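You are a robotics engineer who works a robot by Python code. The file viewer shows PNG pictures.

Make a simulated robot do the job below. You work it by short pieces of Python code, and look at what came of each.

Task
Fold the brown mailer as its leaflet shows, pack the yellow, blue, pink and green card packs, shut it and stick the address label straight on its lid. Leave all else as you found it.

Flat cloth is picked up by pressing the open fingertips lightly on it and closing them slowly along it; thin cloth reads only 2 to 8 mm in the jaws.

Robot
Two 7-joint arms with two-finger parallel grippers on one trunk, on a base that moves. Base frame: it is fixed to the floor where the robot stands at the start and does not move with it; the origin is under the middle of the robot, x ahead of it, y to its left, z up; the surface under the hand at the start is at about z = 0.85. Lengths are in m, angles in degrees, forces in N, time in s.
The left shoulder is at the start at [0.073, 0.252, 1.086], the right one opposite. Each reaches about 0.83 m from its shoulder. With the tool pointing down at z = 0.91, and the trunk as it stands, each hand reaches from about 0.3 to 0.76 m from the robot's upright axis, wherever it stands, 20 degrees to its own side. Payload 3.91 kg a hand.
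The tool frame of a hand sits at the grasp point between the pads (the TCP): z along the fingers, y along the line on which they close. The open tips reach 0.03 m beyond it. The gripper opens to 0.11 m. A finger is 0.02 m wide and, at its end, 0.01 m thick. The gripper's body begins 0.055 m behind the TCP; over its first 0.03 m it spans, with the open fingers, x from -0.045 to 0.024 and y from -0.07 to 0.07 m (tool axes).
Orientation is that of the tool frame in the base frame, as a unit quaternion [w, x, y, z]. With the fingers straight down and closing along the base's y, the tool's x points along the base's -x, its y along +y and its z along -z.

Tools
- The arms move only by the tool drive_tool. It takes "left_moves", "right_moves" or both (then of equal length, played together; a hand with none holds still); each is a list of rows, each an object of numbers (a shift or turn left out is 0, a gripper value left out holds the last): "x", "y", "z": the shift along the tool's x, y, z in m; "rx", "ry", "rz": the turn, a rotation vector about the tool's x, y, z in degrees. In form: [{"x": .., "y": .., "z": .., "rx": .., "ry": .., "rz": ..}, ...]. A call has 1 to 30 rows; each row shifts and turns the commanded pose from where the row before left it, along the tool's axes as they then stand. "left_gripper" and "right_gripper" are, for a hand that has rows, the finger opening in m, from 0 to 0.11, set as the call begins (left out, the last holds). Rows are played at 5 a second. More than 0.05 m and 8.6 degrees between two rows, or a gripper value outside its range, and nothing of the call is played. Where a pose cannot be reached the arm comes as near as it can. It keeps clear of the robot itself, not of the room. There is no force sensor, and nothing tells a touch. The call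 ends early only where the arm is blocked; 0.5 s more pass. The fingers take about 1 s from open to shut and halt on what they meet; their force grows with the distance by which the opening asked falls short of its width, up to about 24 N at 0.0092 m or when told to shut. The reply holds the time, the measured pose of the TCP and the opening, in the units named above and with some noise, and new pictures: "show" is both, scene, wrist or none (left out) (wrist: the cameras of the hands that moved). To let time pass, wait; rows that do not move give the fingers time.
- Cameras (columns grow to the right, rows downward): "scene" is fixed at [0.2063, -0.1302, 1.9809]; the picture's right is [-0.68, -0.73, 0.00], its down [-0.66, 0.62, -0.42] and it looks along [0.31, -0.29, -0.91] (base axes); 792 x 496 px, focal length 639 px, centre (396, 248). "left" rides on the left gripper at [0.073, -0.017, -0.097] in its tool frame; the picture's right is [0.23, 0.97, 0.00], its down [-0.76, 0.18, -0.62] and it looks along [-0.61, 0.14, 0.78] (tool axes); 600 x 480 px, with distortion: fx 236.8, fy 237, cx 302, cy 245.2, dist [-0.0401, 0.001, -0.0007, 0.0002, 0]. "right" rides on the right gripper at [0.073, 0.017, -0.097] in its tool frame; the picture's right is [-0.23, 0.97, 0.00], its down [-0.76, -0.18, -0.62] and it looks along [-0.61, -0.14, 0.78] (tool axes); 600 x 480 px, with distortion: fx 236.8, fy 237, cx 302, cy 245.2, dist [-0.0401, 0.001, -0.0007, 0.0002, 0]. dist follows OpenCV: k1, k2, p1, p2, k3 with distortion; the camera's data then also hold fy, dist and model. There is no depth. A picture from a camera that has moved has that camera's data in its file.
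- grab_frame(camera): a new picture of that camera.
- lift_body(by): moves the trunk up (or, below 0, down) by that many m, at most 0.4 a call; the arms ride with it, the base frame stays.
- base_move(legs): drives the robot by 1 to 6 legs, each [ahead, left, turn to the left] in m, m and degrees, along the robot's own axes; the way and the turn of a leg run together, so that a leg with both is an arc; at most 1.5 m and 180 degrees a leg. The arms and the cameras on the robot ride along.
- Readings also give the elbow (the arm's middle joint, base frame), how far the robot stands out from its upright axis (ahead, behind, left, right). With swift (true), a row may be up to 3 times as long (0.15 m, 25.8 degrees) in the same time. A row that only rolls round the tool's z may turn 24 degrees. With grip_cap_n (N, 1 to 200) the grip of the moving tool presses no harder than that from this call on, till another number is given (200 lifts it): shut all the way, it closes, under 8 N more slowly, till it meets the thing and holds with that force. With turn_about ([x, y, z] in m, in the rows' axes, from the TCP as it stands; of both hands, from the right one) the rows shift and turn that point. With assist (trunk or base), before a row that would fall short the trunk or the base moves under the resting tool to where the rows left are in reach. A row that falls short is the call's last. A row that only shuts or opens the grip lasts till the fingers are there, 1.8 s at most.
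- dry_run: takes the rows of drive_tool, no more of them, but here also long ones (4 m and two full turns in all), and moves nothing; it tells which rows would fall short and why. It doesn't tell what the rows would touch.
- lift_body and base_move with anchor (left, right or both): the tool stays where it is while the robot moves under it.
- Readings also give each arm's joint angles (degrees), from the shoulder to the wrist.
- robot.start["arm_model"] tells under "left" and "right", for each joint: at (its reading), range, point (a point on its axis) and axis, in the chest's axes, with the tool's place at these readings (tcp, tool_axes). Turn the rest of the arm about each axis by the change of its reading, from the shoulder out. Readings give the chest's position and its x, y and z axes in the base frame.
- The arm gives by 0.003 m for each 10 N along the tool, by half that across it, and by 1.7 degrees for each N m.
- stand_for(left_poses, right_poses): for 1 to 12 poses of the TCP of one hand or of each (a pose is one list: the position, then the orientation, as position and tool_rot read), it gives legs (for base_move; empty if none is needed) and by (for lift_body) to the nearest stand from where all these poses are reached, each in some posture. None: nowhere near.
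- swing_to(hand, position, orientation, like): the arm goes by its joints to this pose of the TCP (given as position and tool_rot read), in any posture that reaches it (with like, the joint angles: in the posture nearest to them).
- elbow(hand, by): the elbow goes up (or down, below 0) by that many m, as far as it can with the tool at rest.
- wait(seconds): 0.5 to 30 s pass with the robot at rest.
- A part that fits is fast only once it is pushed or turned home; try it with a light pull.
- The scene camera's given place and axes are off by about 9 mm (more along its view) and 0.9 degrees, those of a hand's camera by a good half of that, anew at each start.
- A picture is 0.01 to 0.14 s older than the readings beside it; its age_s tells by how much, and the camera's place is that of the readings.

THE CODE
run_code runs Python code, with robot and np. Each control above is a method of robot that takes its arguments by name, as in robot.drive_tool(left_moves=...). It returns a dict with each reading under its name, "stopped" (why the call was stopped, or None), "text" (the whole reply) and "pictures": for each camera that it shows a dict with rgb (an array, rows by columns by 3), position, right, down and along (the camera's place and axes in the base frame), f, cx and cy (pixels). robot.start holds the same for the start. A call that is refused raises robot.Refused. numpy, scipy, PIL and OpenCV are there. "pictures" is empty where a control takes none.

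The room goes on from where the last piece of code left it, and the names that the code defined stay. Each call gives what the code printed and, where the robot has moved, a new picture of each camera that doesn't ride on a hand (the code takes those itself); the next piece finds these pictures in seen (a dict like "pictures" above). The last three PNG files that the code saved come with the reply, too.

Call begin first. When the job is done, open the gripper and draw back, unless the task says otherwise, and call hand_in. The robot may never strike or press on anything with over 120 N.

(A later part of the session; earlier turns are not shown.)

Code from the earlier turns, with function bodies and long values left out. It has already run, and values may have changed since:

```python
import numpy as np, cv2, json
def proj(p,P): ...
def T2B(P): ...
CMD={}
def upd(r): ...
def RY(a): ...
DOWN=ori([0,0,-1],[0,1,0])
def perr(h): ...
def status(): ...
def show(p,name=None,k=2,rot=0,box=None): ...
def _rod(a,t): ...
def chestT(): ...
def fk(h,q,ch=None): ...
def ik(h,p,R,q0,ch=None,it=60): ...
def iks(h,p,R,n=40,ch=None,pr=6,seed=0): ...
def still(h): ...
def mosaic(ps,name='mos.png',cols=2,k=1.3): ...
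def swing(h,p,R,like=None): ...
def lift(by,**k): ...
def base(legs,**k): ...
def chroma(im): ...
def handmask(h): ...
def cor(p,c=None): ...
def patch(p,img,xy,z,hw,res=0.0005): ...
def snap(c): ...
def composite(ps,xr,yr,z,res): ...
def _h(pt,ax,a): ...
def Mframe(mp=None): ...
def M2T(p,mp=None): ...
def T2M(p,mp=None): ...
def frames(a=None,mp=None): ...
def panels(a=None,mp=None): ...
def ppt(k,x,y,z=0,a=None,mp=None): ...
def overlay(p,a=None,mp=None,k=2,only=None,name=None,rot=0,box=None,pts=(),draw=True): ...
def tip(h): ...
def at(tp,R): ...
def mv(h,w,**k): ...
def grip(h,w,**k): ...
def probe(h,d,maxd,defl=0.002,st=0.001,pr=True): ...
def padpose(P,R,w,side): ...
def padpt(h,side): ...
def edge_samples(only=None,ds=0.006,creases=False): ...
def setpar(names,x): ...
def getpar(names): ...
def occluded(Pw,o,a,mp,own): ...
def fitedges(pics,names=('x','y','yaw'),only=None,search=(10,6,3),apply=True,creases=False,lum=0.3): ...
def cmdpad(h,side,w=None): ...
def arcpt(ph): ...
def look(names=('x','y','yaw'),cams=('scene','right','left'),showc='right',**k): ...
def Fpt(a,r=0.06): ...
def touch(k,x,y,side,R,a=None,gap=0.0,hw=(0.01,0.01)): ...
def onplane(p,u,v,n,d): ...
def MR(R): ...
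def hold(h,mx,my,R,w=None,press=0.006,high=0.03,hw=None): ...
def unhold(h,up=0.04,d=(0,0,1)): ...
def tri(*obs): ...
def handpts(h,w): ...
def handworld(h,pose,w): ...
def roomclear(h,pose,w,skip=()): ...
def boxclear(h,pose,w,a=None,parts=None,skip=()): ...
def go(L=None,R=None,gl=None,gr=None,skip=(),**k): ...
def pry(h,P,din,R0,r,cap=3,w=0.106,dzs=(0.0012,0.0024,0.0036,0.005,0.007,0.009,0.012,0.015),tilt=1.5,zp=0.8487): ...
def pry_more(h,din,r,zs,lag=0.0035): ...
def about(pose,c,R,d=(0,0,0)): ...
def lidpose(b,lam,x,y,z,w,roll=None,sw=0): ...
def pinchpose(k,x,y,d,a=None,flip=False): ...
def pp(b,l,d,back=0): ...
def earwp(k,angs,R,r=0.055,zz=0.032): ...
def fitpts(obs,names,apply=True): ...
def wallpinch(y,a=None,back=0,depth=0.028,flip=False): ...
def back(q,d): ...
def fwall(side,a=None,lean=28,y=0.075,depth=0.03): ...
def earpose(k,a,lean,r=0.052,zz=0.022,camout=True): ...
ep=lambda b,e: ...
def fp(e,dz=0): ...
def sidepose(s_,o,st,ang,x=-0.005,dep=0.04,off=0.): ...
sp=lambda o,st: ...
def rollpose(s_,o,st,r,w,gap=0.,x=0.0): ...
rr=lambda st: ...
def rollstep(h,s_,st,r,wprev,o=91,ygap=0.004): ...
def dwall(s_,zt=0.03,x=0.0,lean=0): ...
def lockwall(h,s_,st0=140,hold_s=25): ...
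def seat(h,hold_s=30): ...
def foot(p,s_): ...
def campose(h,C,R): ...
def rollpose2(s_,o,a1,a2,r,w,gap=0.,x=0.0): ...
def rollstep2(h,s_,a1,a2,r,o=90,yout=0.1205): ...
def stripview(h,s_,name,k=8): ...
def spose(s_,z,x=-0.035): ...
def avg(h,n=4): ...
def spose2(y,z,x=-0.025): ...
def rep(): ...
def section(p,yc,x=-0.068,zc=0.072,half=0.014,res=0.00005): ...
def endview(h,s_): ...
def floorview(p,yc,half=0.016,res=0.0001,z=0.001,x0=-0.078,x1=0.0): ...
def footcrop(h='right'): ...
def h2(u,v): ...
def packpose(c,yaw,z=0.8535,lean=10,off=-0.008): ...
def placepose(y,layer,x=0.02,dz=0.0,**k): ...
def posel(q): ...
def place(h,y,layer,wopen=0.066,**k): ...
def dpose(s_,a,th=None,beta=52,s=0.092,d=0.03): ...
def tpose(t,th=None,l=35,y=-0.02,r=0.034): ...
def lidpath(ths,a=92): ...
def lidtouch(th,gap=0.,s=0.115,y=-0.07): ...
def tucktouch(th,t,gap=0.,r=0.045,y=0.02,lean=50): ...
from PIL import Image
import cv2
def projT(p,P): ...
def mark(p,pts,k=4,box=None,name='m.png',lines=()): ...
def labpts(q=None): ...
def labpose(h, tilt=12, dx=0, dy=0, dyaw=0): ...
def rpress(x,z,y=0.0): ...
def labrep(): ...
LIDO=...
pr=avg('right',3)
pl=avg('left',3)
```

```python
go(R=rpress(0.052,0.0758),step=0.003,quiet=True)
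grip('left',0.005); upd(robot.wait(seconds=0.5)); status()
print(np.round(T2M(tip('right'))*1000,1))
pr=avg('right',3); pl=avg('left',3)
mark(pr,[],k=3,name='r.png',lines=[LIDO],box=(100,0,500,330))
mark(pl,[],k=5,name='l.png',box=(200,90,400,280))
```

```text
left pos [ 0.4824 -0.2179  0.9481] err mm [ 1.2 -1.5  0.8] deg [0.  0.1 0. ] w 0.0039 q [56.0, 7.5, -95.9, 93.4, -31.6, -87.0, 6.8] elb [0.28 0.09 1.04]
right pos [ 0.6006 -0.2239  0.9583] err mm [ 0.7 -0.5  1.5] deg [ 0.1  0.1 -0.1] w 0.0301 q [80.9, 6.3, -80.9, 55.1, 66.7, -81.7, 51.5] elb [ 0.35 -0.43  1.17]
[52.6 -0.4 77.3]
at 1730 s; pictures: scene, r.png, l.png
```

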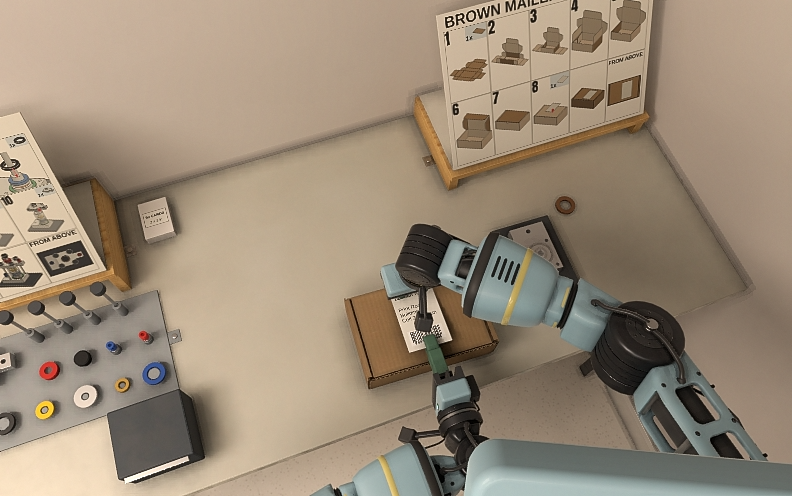

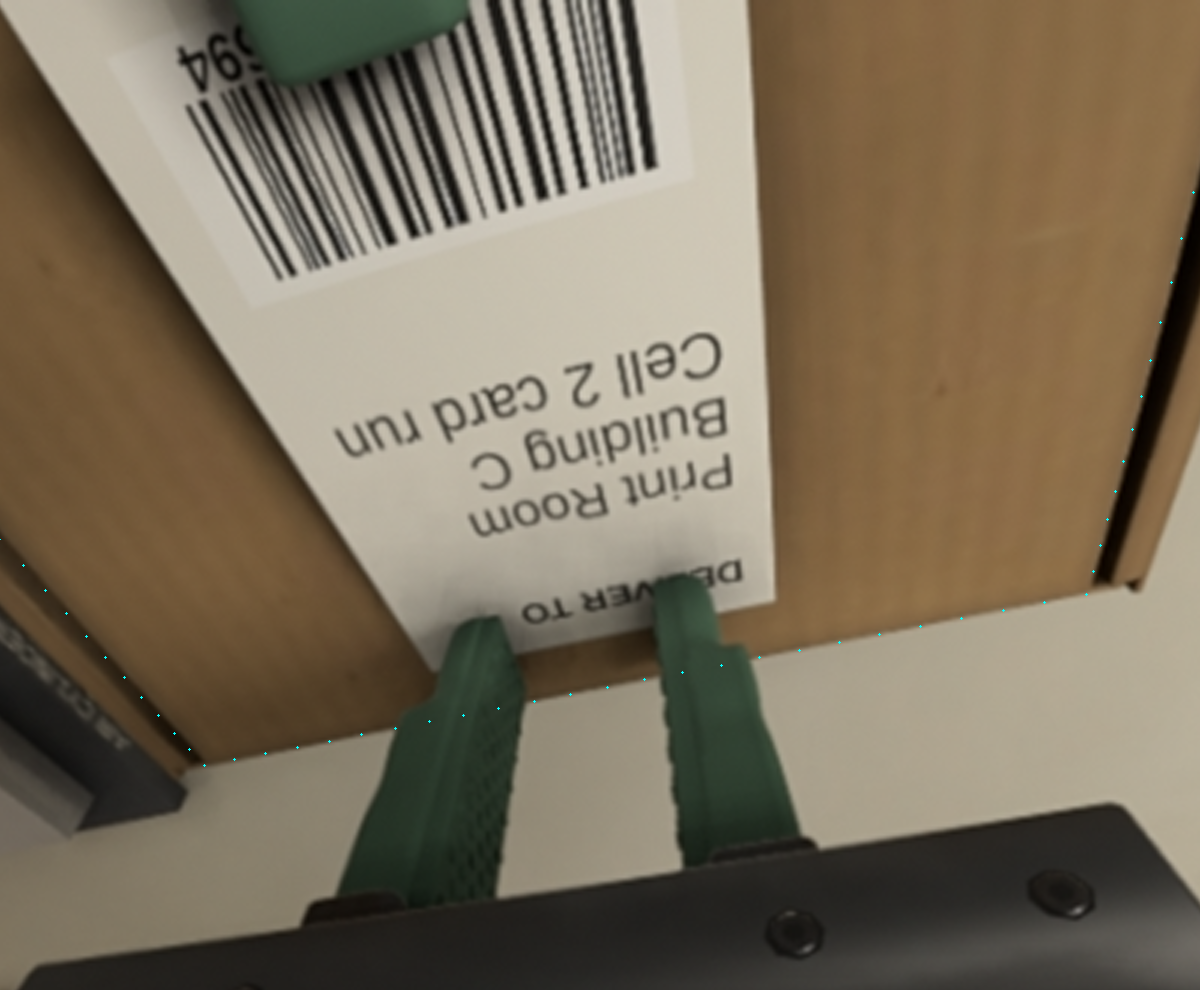

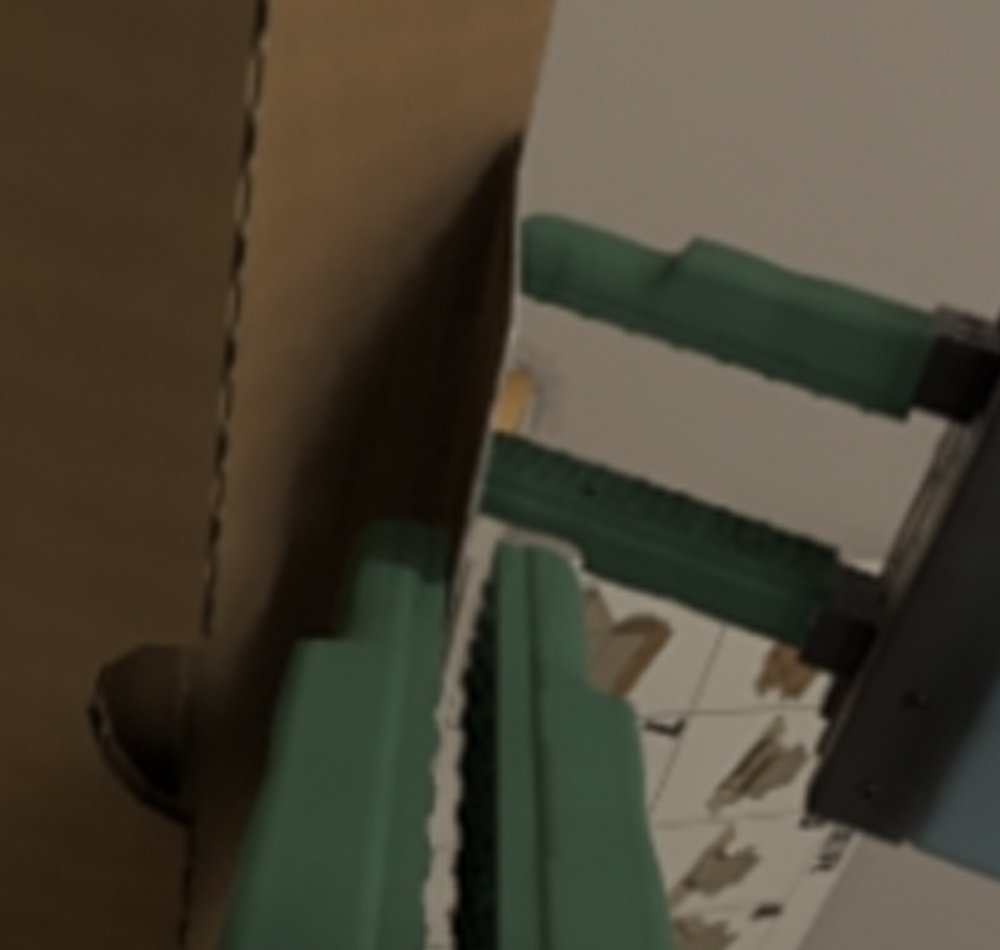

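```python
qL=CMD['left']
go(L=back(qL,0.006),step=0.002)
pr=avg('right',3); pl=avg('left',3)
mark(pr,[],k=3,name='r.png',lines=[LIDO],box=(100,0,500,330))
mark(pl,[],k=5,name='l.png',box=(200,90,400,280))
```

```text
left pos [ 0.4755 -0.2166  0.949 ] err mm [ 0.2 -0.5  0.6] deg [0.  0.1 0. ] w 0.0039 q [55.7, 7.7, -96.0, 94.4, -31.9, -87.8, 6.4] elb [0.28 0.09 1.04]
right pos [ 0.6006 -0.2237  0.9583] err mm [ 0.7 -0.4  1.5] deg [ 0.1  0.1 -0.1] w 0.0301 q [80.9, 6.3, -80.9, 55.1, 66.7, -81.7, 51.5] elb [ 0.35 -0.43  1.17]
at 1731 s; pictures: scene, r.png, l.png
```

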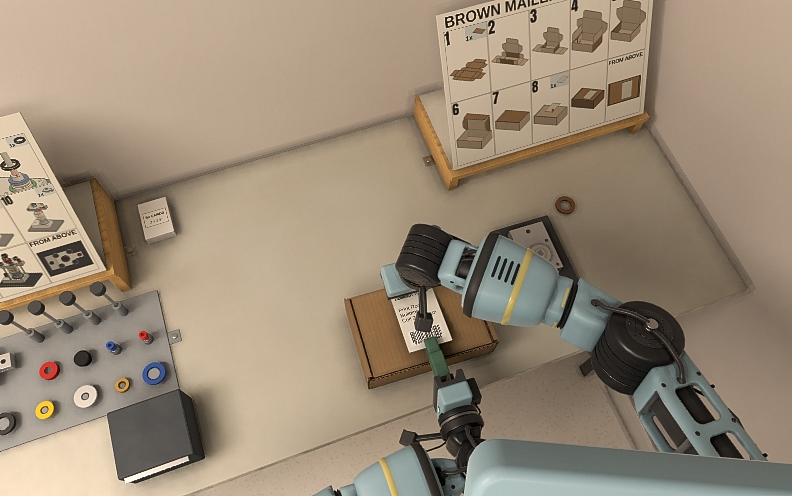

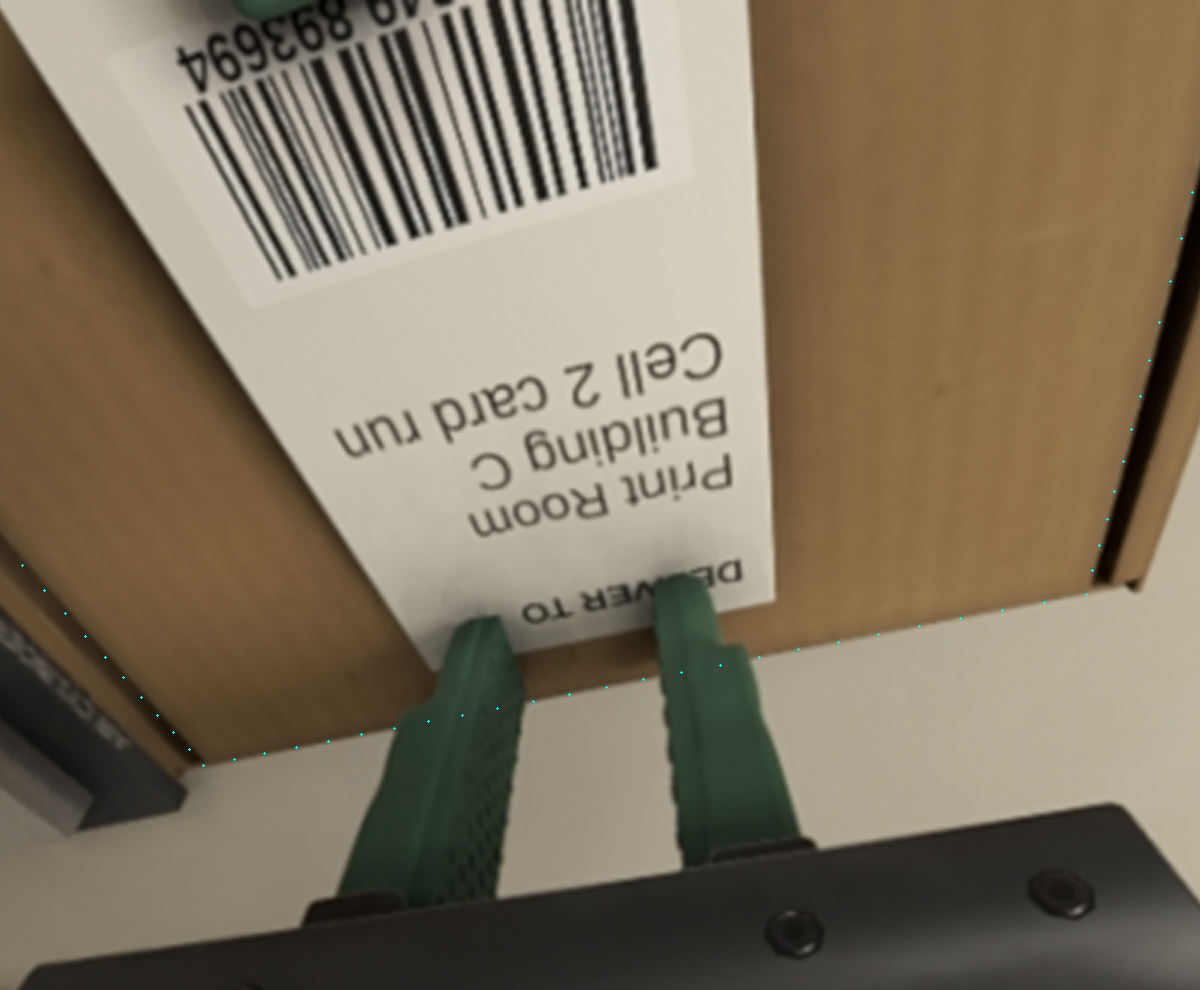

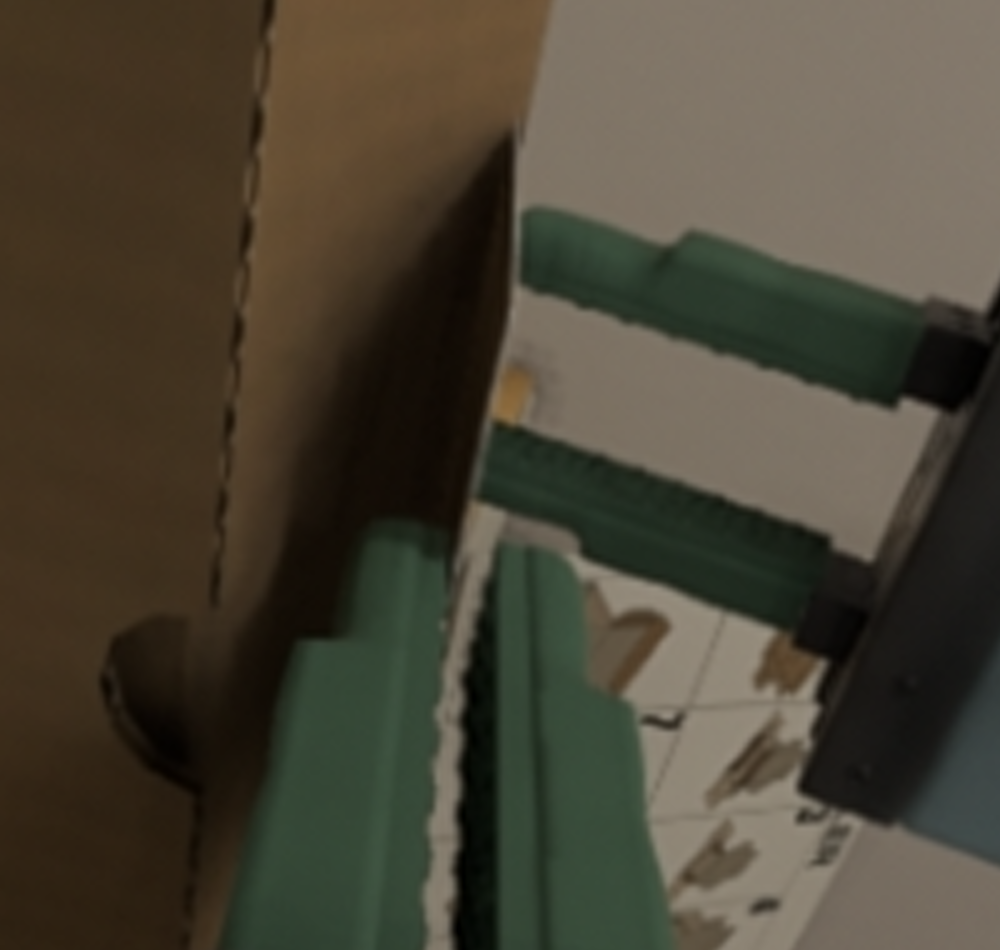

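```python
p0,R0=CMD['left']
ex=M2T(np.array([1.,0,0]))-M2T(np.zeros(3))
go(L=[(p0-ex*0.008+np.array([0,0,-0.001]),R0),(p0-ex*0.014+np.array([0,0,-0.002]),R0),(p0-ex*0.03+np.array([0,0,0.0]),R0)],step=0.002)
upd(robot.wait(seconds=0.5)); print(np.round(T2M(tip('right'))*1000,1),perr('right'))
pr=avg('right',3); pl=avg('left',3)
mark(pr,[],k=3,name='r.png',lines=[LIDO],box=(100,0,500,330))
mark(pl,[],k=4,name='l.png',box=(170,50,420,280))
```

```text
left pos [ 0.4452 -0.2151  0.9496] err mm [-0.2 -0.5  1.2] deg [0.  0.1 0. ] w 0.0041 q [53.6, 8.3, -97.2, 98.9, -34.2, -92.0, 5.1] elb [0.27 0.1  1.03]
right pos [ 0.6006 -0.2237  0.9558] err mm [ 0.7 -0.3 -1. ] deg [ 0.1  0.1 -0.1] w 0.0303 q [80.7, 6.3, -81.0, 55.0, 66.7, -81.6, 51.5] elb [ 0.35 -0.43  1.17]
[52.6 -0.2 74.8] (array([ 0.00068272, -0.00030007, -0.00100804]), array([ 0.1279567 ,  0.120231  , -0.10530375]))
at 1735 s; pictures: scene, r.png, l.png
```

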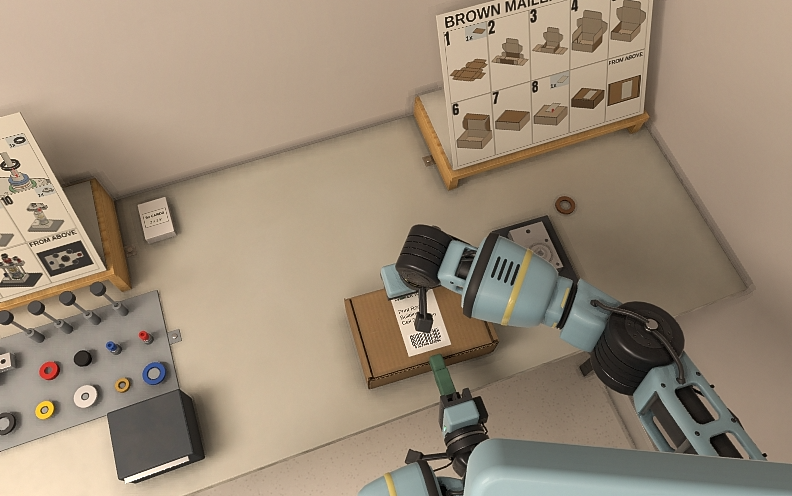

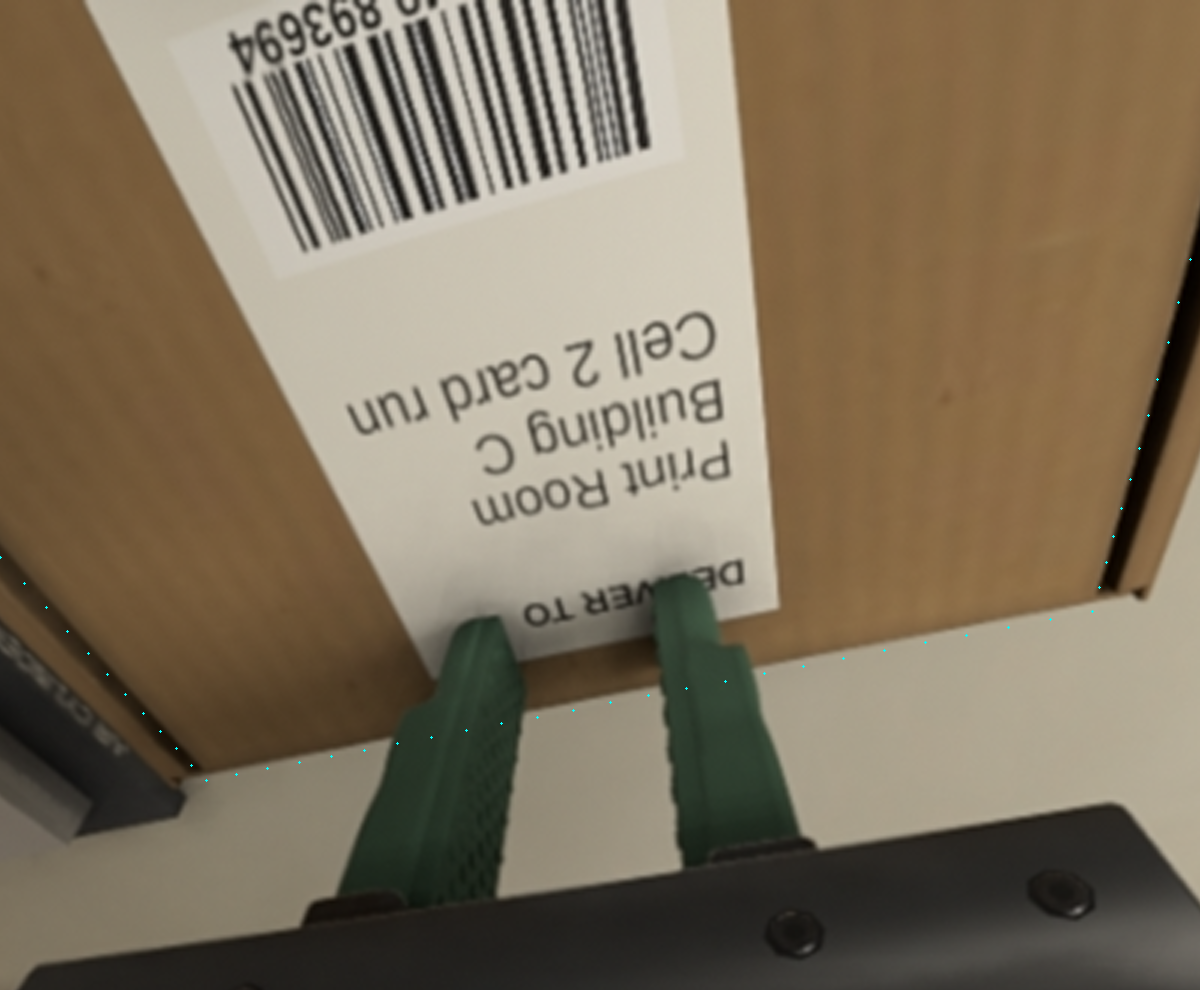

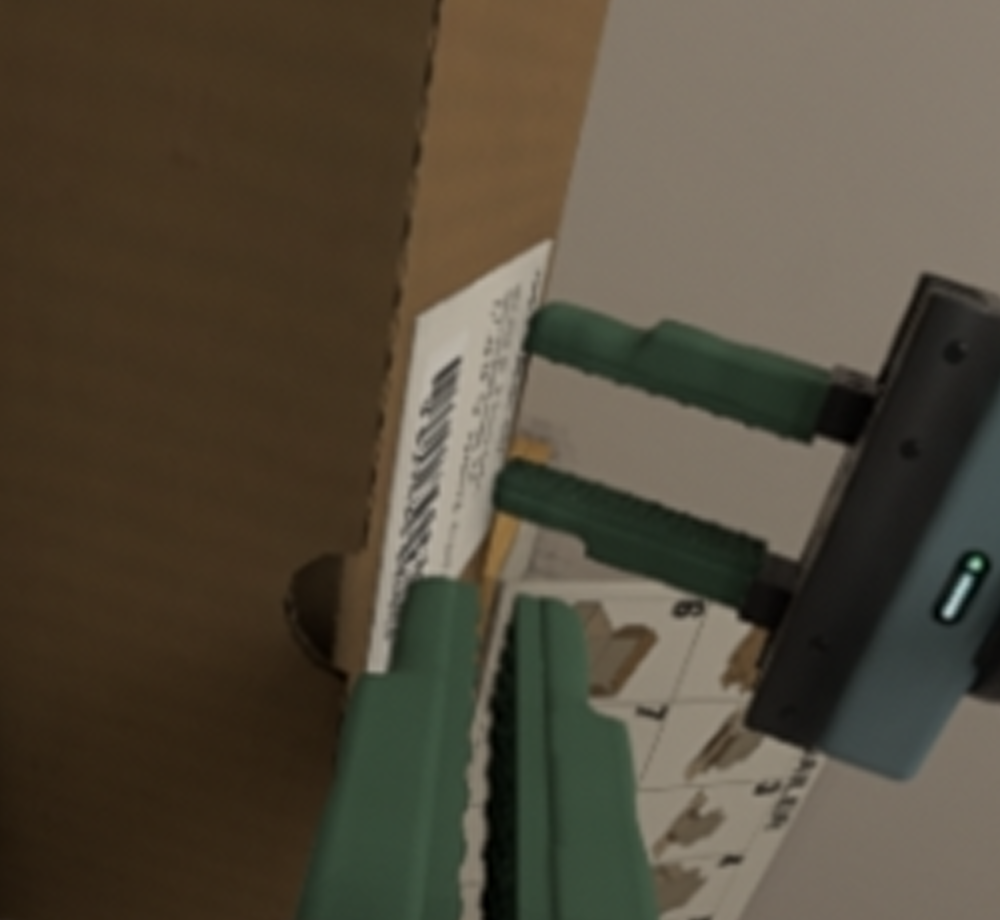

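```python
go(R=[rpress(0.052,0.085),rpress(0.052,0.12),rpress(0.02,0.17)],step=0.015)
pr=avg('right',4)
def lidview(p,name='o.png',res=0.00025,xr=(-0.09,0.09),yr=(-0.13,0.13)):
    xs=np.arange(xr[1],xr[0],-res); ys=np.arange(yr[1],yr[0],-res)
    Xg,Yg=np.meshgrid(xs,ys,indexing='ij')
    Zg=0.0727+0.03*Xg
    P=np.stack([Xg,Yg,Zg],-1).reshape(-1,3)
    o=M2T(np.zeros(3)); Rm=np.stack([M2T(e)-o for e in np.eye(3)],1)
    PT=P@Rm.T+o
    o2=T2B(np.zeros(3)); Rb=np.stack([T2B(e)-o2 for e in np.eye(3)],1)
    uv=np.array(proj(p,PT@Rb.T+o2)).reshape(len(xs),len(ys),2).astype(np.float32)
    uv=np.nan_to_num(uv,nan=-10)
    im=cv2.remap(np.clip(p['rgb'],0,255).astype(np.uint8),uv[...,0],uv[...,1],cv2.INTER_CUBIC)
    Image.fromarray(im).save(name)
    return im,xs,ys
im,xs,ys=lidview(pr)
mark(pr,[],k=2,name='r.png')
```

```text
left pos [ 0.4455 -0.2151  0.9496] err mm [ 0.1 -0.5  1.2] deg [0.  0.1 0. ] w 0.0041 q [53.7, 8.3, -97.2, 99.0, -34.3, -92.1, 5.0] elb [0.27 0.1  1.03]
right pos [ 0.5671 -0.2238  1.0492] err mm [-0.8 -2.  -1.8] deg [ 0.2  0.1 -0.1] w 0.0303 q [87.2, 12.3, -77.8, 71.8, 70.9, -92.4, 60.2] elb [ 0.35 -0.47  1.21]
at 1737 s; pictures: scene, o.png, r.png
```

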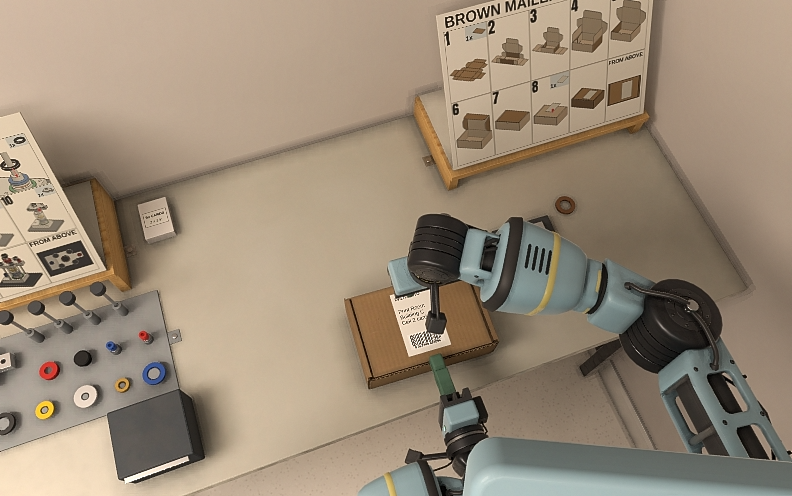

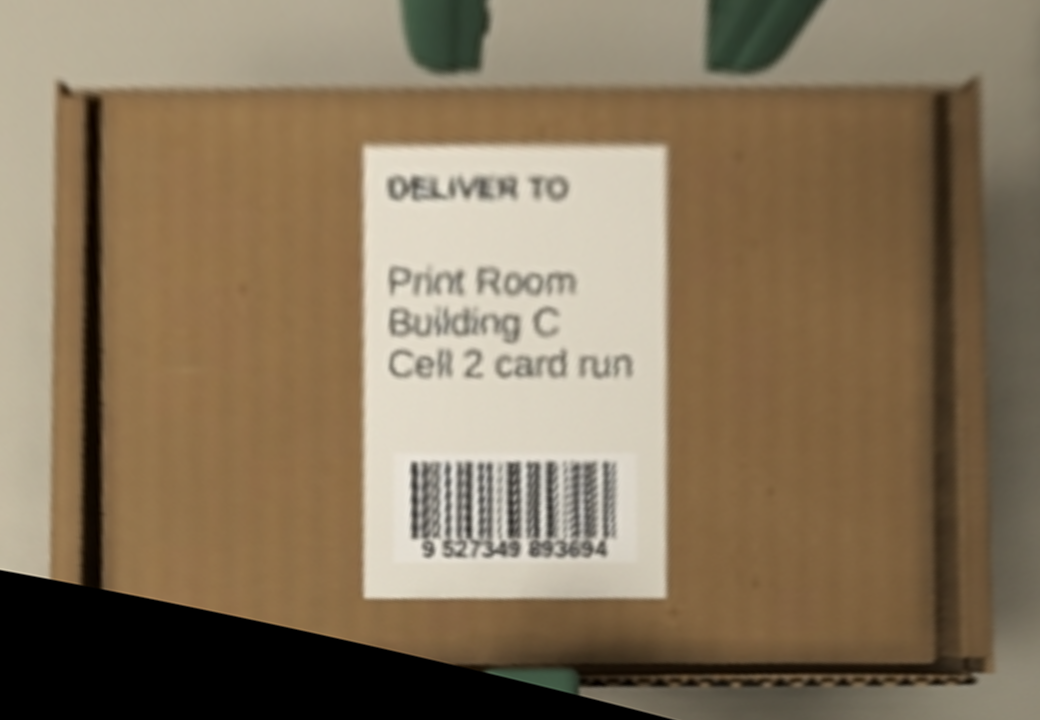

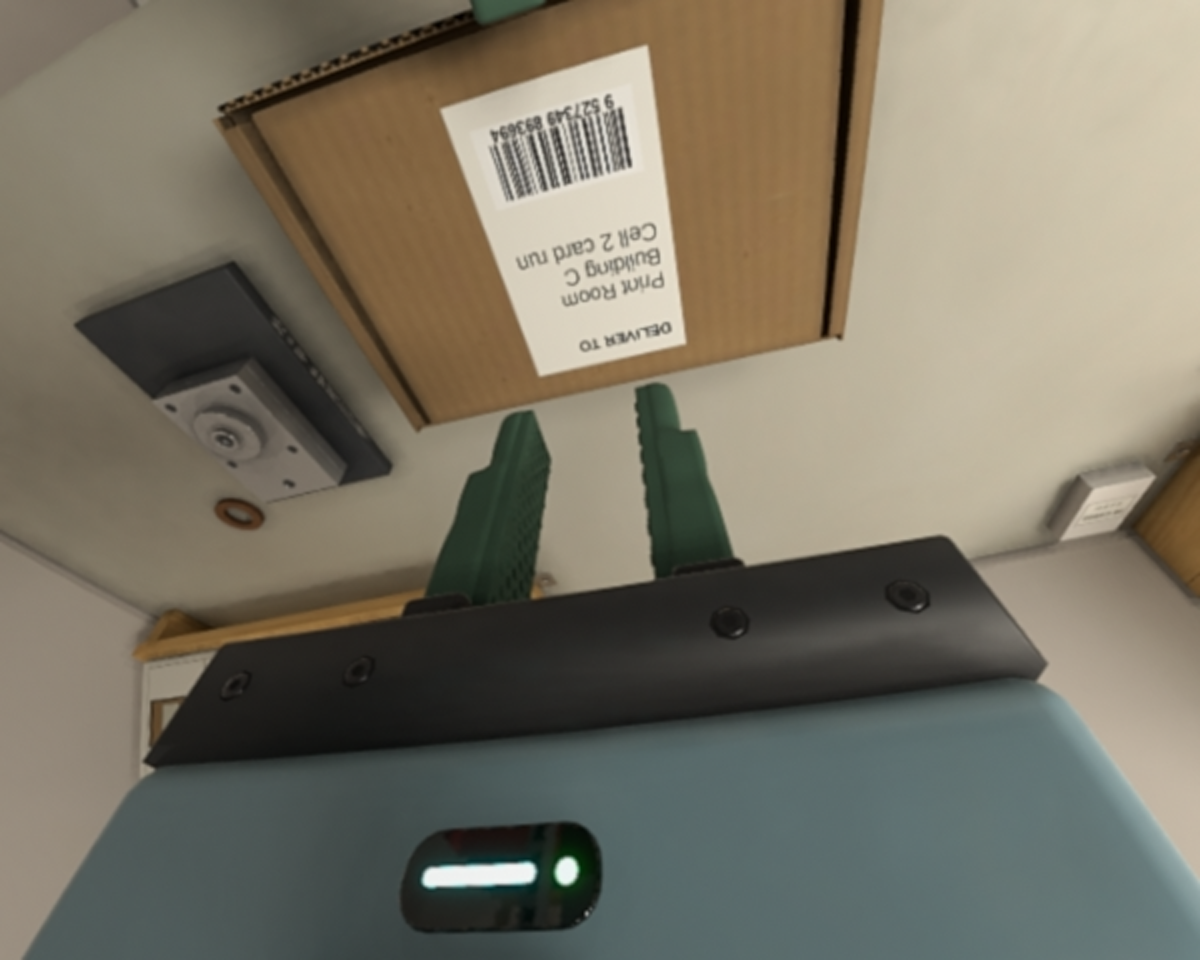

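```python
p0,R0=CMD['left']
go(L=[(p0-ex*0.02+np.array([0,0,0.01]),R0),(p0-ex*0.03+np.array([0,0.15,0.02]),R0)])
RPR=MR(RY(-2)@DOWN)
def presslab(x,y=0.0,zc=None,depth=0.003,holdt=1.5):
    zc=0.0730+0.03*x if zc is None else zc
    go(R=[rpress(x,zc+0.02,y),rpress(x,zc+0.005,y)],fix=True,quiet=True,step=0.02)
    e0=perr('right')[0][2]; out=[]
    for dz in (0.002,0.0,-0.0015,-depth):
        go(R=rpress(x,zc+dz,y),quiet=True,step=0.003)
        out.append((round((zc+dz)*1000,1),round(T2M(tip('right'))[2]*1000,1)))
    upd(robot.wait(seconds=holdt)); out.append(round(T2M(tip('right'))[2]*1000,1))
    print('x',x,'e0',round(e0*1000,1),out)
    return zc
zc=presslab(0.0)
pl=avg('left',2); mark(pl,[],k=2,name='l.png')
```

```text
left pos [ 0.4138 -0.0633  0.9692] err mm [-1.6 -0.1  0.8] deg [-0.1  0.1 -0.1] w 0.0041 q [55.4, 35.3, -101.2, 124.2, -37.9, -91.7, 7.8] elb [0.24 0.24 1.06]
right pos [ 0.5671 -0.2234  1.0492] err mm [-0.9 -1.6 -1.8] deg [ 0.2  0.1 -0.1] w 0.0303 q [87.3, 12.2, -77.8, 71.8, 70.9, -92.5, 60.2] elb [ 0.35 -0.47  1.21]
x 0.0 e0 -1.3 [(75.0, np.float64(74.4)), (73.0, np.float64(72.5)), (71.5, np.float64(72.4)), (70.0, np.float64(72.3)), np.float64(72.3)]
at 1743 s; pictures: scene, l.png
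```

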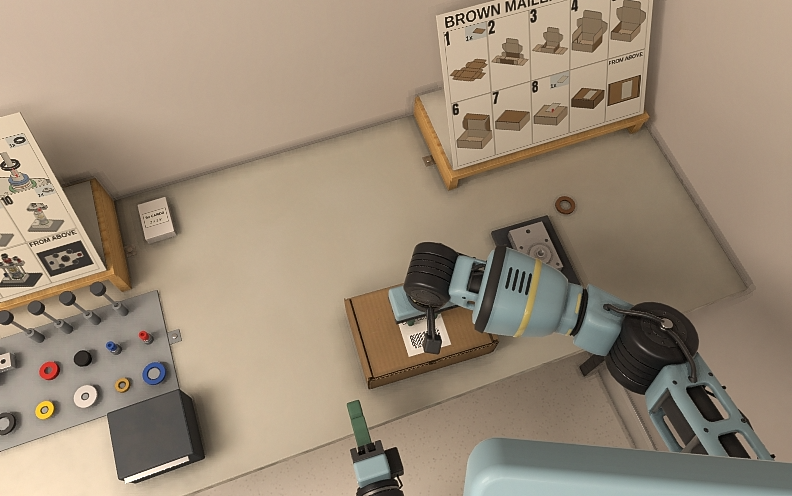

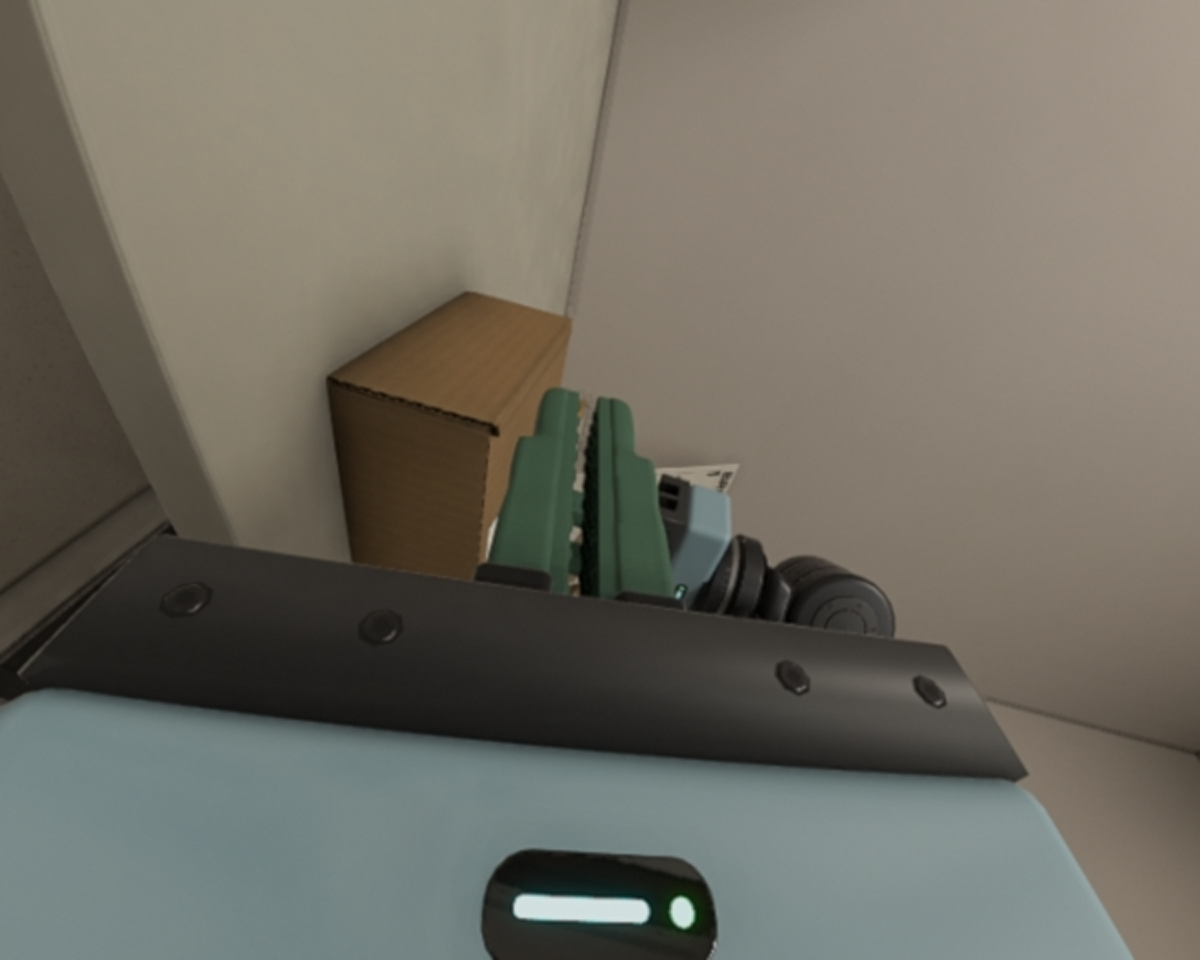

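```python
go(R=rpress(0.0,0.09),quiet=True)
grip('right',0.05)
for x in (0.043,-0.045,0.0):
    presslab(x,0.001,zc=0.0725+0.03*x)
    go(R=rpress(x,0.09,0.001),quiet=True)
grip('right',0.0)
for x in (-0.04,0.0,0.04):
    presslab(x,0.001,zc=0.0725+0.03*x,depth=0.0035)
    go(R=rpress(x,0.09,0.001),quiet=True)
go(R=rpress(0.0,0.19),gr=0.05)
pr=avg('right',4)
im,xs,ys=lidview(pr)
```

```text
x 0.043 e0 0.9 [(75.8, np.float64(74.4)), (73.8, np.float64(74.1)), (72.3, np.float64(74.0)), (70.8, np.float64(73.9)), np.float64(73.9)]
x -0.045 e0 -0.9 [(73.1, np.float64(71.9)), (71.1, np.float64(71.4)), (69.6, np.float64(71.0)), (68.1, np.float64(70.9)), np.float64(70.9)]
x 0.0 e0 -0.1 [(74.5, np.float64(73.5)), (72.5, np.float64(73.4)), (71.0, np.float64(73.3)), (69.5, np.float64(73.3)), np.float64(73.2)]
x -0.04 e0 -0.8 [(73.3, np.float64(71.3)), (71.3, np.float64(70.8)), (69.8, np.float64(72.0)), (67.8, np.float64(71.9)), np.float64(71.9)]
x 0.0 e0 0.9 [(74.5, np.float64(74.5)), (72.5, np.float64(71.9)), (71.0, np.float64(71.9)), (69.0, np.float64(71.7)), np.float64(71.7)]
x 0.04 e0 1.5 [(75.7, np.float64(74.5)), (73.7, np.float64(73.5)), (72.2, np.float64(73.4)), (70.2, np.float64(73.3)), np.float64(73.3)]
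left pos [ 0.4154 -0.0636  0.969 ] err mm [-0.1 -0.4  0.6] deg [0.  0.1 0. ] w 0.0041 q [55.3, 35.1, -101.2, 123.9, -37.9, -91.7, 7.9] elb [0.24 0.25 1.06]
right pos [ 0.55   -0.223   1.0709] err mm [-1.1 -2.1 -0.4] deg [ 0.2 -0.2 -0.2] w 0.0497 q [88.2, 11.7, -75.3, 71.1, 75.9, -98.1, 60.0] elb [ 0.36 -0.46  1.22]
at 1778 s; pictures: scene, o.png
```

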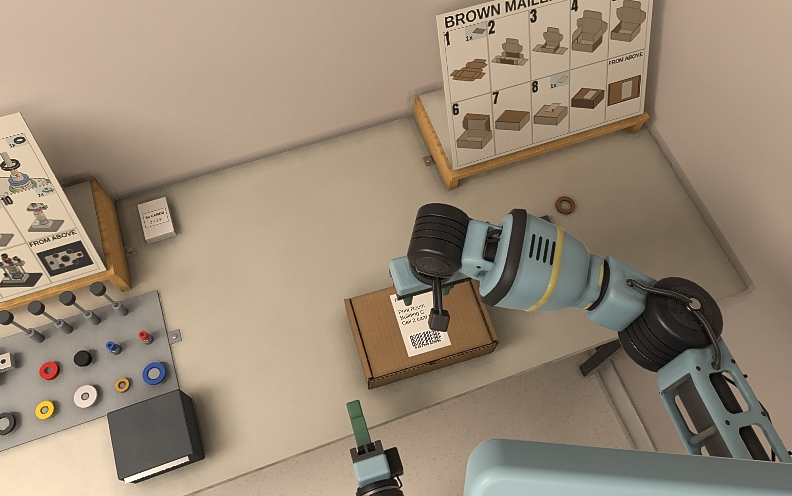

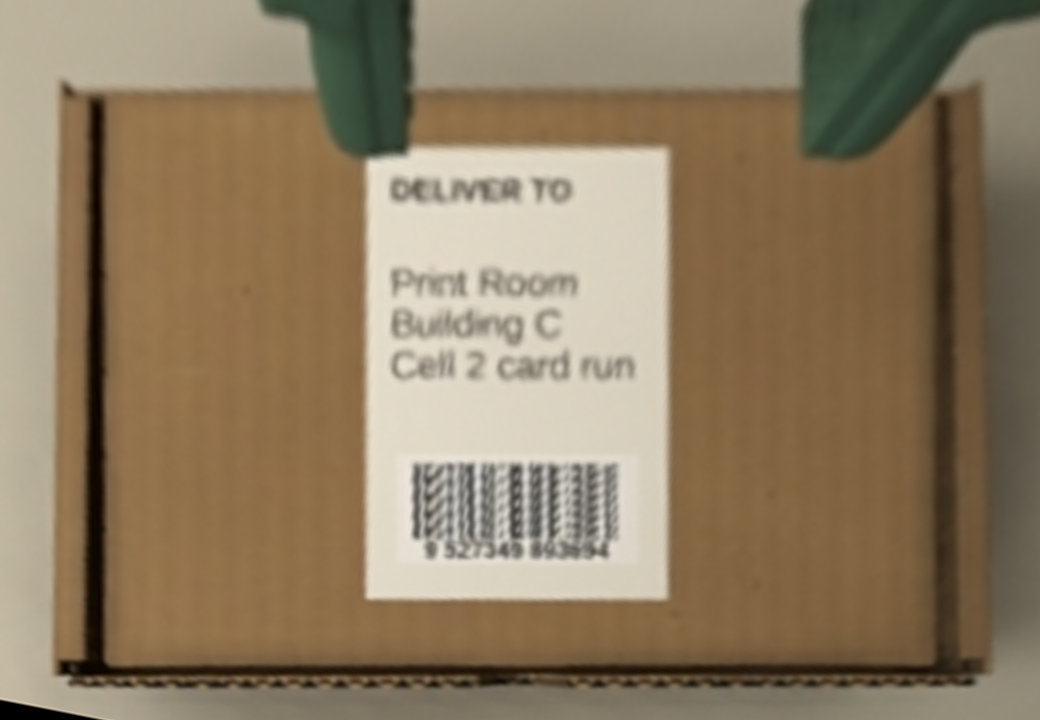

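```python
go(R=rpress(0.0,0.095,0.001),gr=0.0)
go(R=[rpress(0.0,0.08,0.001),rpress(0.0,0.075,0.001)],quiet=True,step=0.005)
for z in (0.073,0.0712):
    go(R=rpress(0.0,z,0.001),quiet=True,step=0.003); print(z,np.round(T2M(tip('right'))*1000,1))
pa=avg('right',3)
go(R=rpress(0.0,0.0712,0.006),quiet=True,step=0.001); upd(robot.wait(seconds=0.5)); print(np.round(T2M(tip('right'))*1000,1))
pb=avg('right',3)
go(R=[rpress(0.0,0.08,0.005),rpress(0.0,0.19,0.0)],quiet=True)
pr=avg('right',4)
im2,xs,ys=lidview(pr)
Image.fromarray(np.hstack([np.clip(q['rgb'],0,255).astype(np.uint8)[0:300,100:500] for q in (pa,pb)])).resize((1600,600),Image.LANCZOS).save('r.png')
```

```text
left pos [ 0.4152 -0.0634  0.9688] err mm [-0.2 -0.3  0.4] deg [0.  0.1 0. ] w 0.0041 q [55.4, 35.1, -101.2, 124.0, -37.9, -91.8, 7.8] elb [0.24 0.25 1.06]
right pos [ 0.5525 -0.2232  0.9759] err mm [ 1.4 -3.3 -0.4] deg [ 0.1  0.  -0.1] w 0.0 q [80.8, 11.1, -79.6, 67.6, 71.1, -89.2, 58.0] elb [ 0.35 -0.46  1.17]
0.073 [ 0.4 -0.9 73. ]
0.0712 [ 0.4 -0.9 72.9]
[ 0.4  2.8 73.4]
at 1784 s; pictures: scene, o.png, r.png
```

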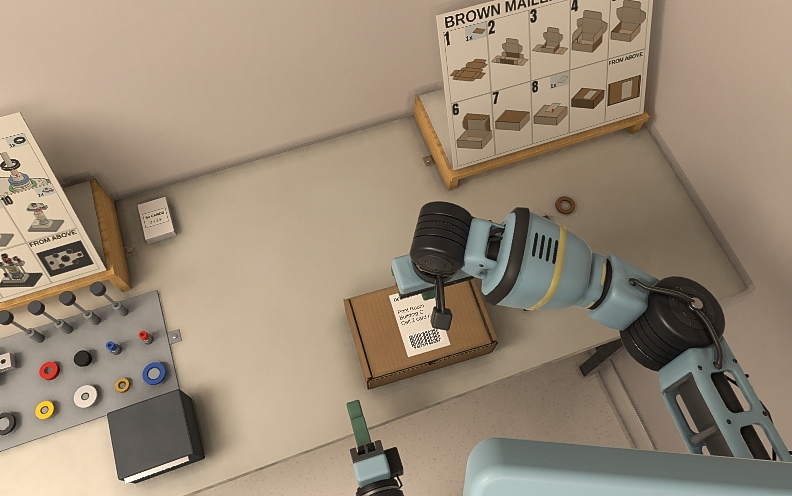

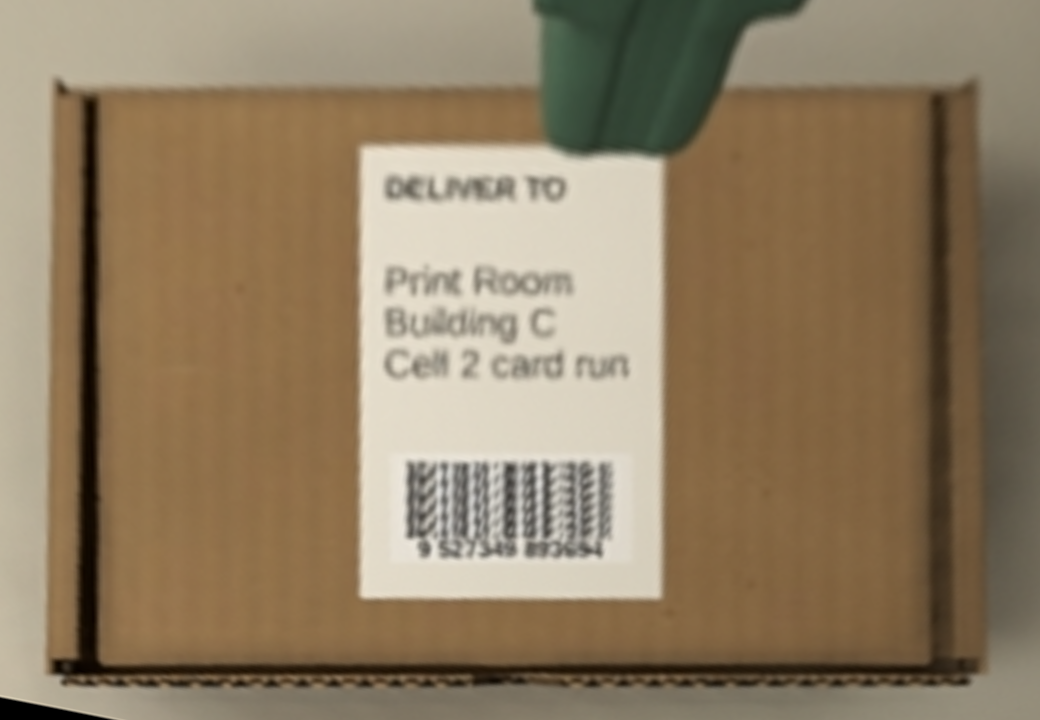

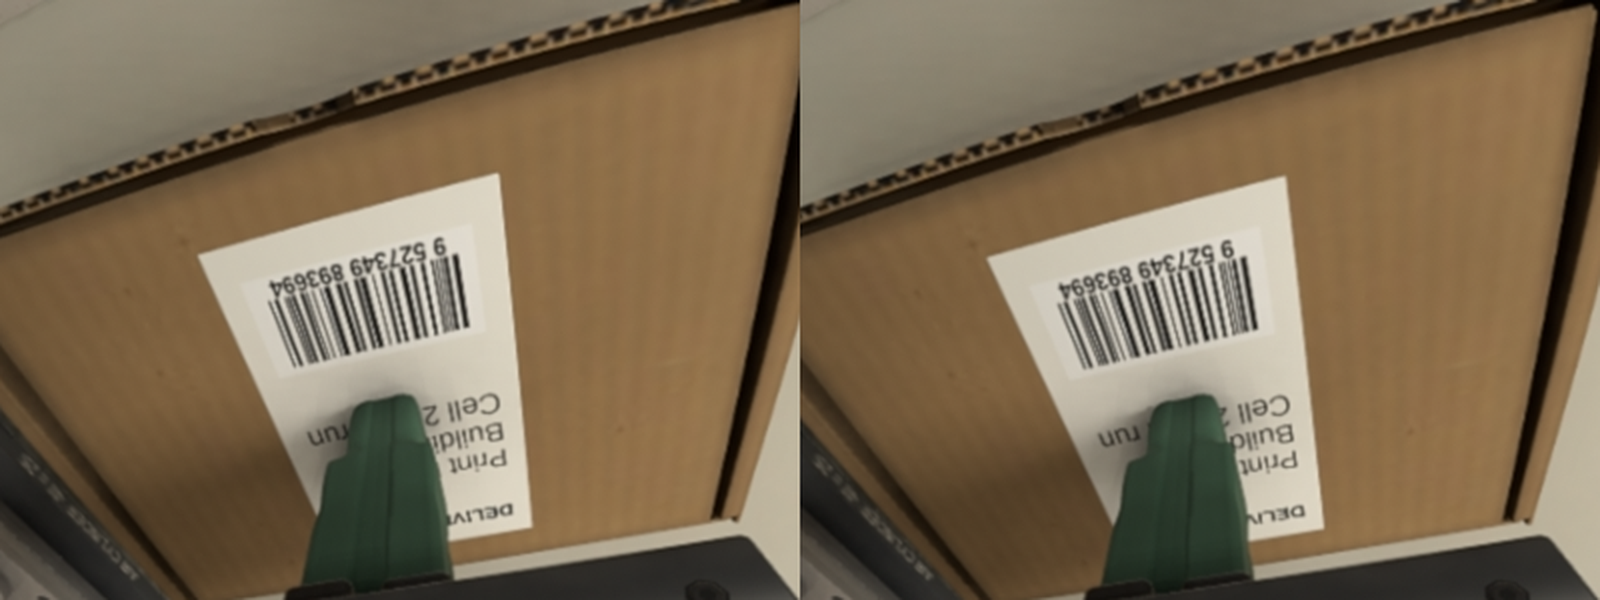

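```python
pL,RLL=CMD['left']
go(L=(pL+np.array([-0.02,0.08,0.09]),RLL),R=(np.array([0.45,-0.42,1.10]),MR(DOWN)),gl=0.08,gr=0.08)
upd(robot.wait(seconds=20))
ps=avg('scene',4); pr=avg('right',3); pl=avg('left',3)
s0=robot.start['pictures']['scene']['rgb']
s1=np.clip(ps['rgb'],0,255).astype(np.uint8)
Image.fromarray(np.vstack([s0,s1])).resize((1188,1488),Image.LANCZOS).save('cmp.png')
mark(pr,[],k=2,name='r.png'); mark(pl,[],k=2,name='l.png')
```

```text
left pos [0.3977 0.017  1.057 ] err mm [ 2.2  0.1 -1.4] deg [ 0.1  0.2 -0.2] w 0.0794 q [62.8, 53.8, -98.7, 144.1, -31.1, -90.1, 3.9] elb [0.21 0.33 1.13]
right pos [ 0.4516 -0.422   1.0985] err mm [ 1.6 -2.  -1.5] deg [0.2 0.  0.1] w 0.0794 q [84.0, 48.8, -68.0, 107.6, 85.5, -103.7, 59.5] elb [ 0.26 -0.66  1.22]
at 1806 s; pictures: scene, cmp.png, r.png, l.png
```

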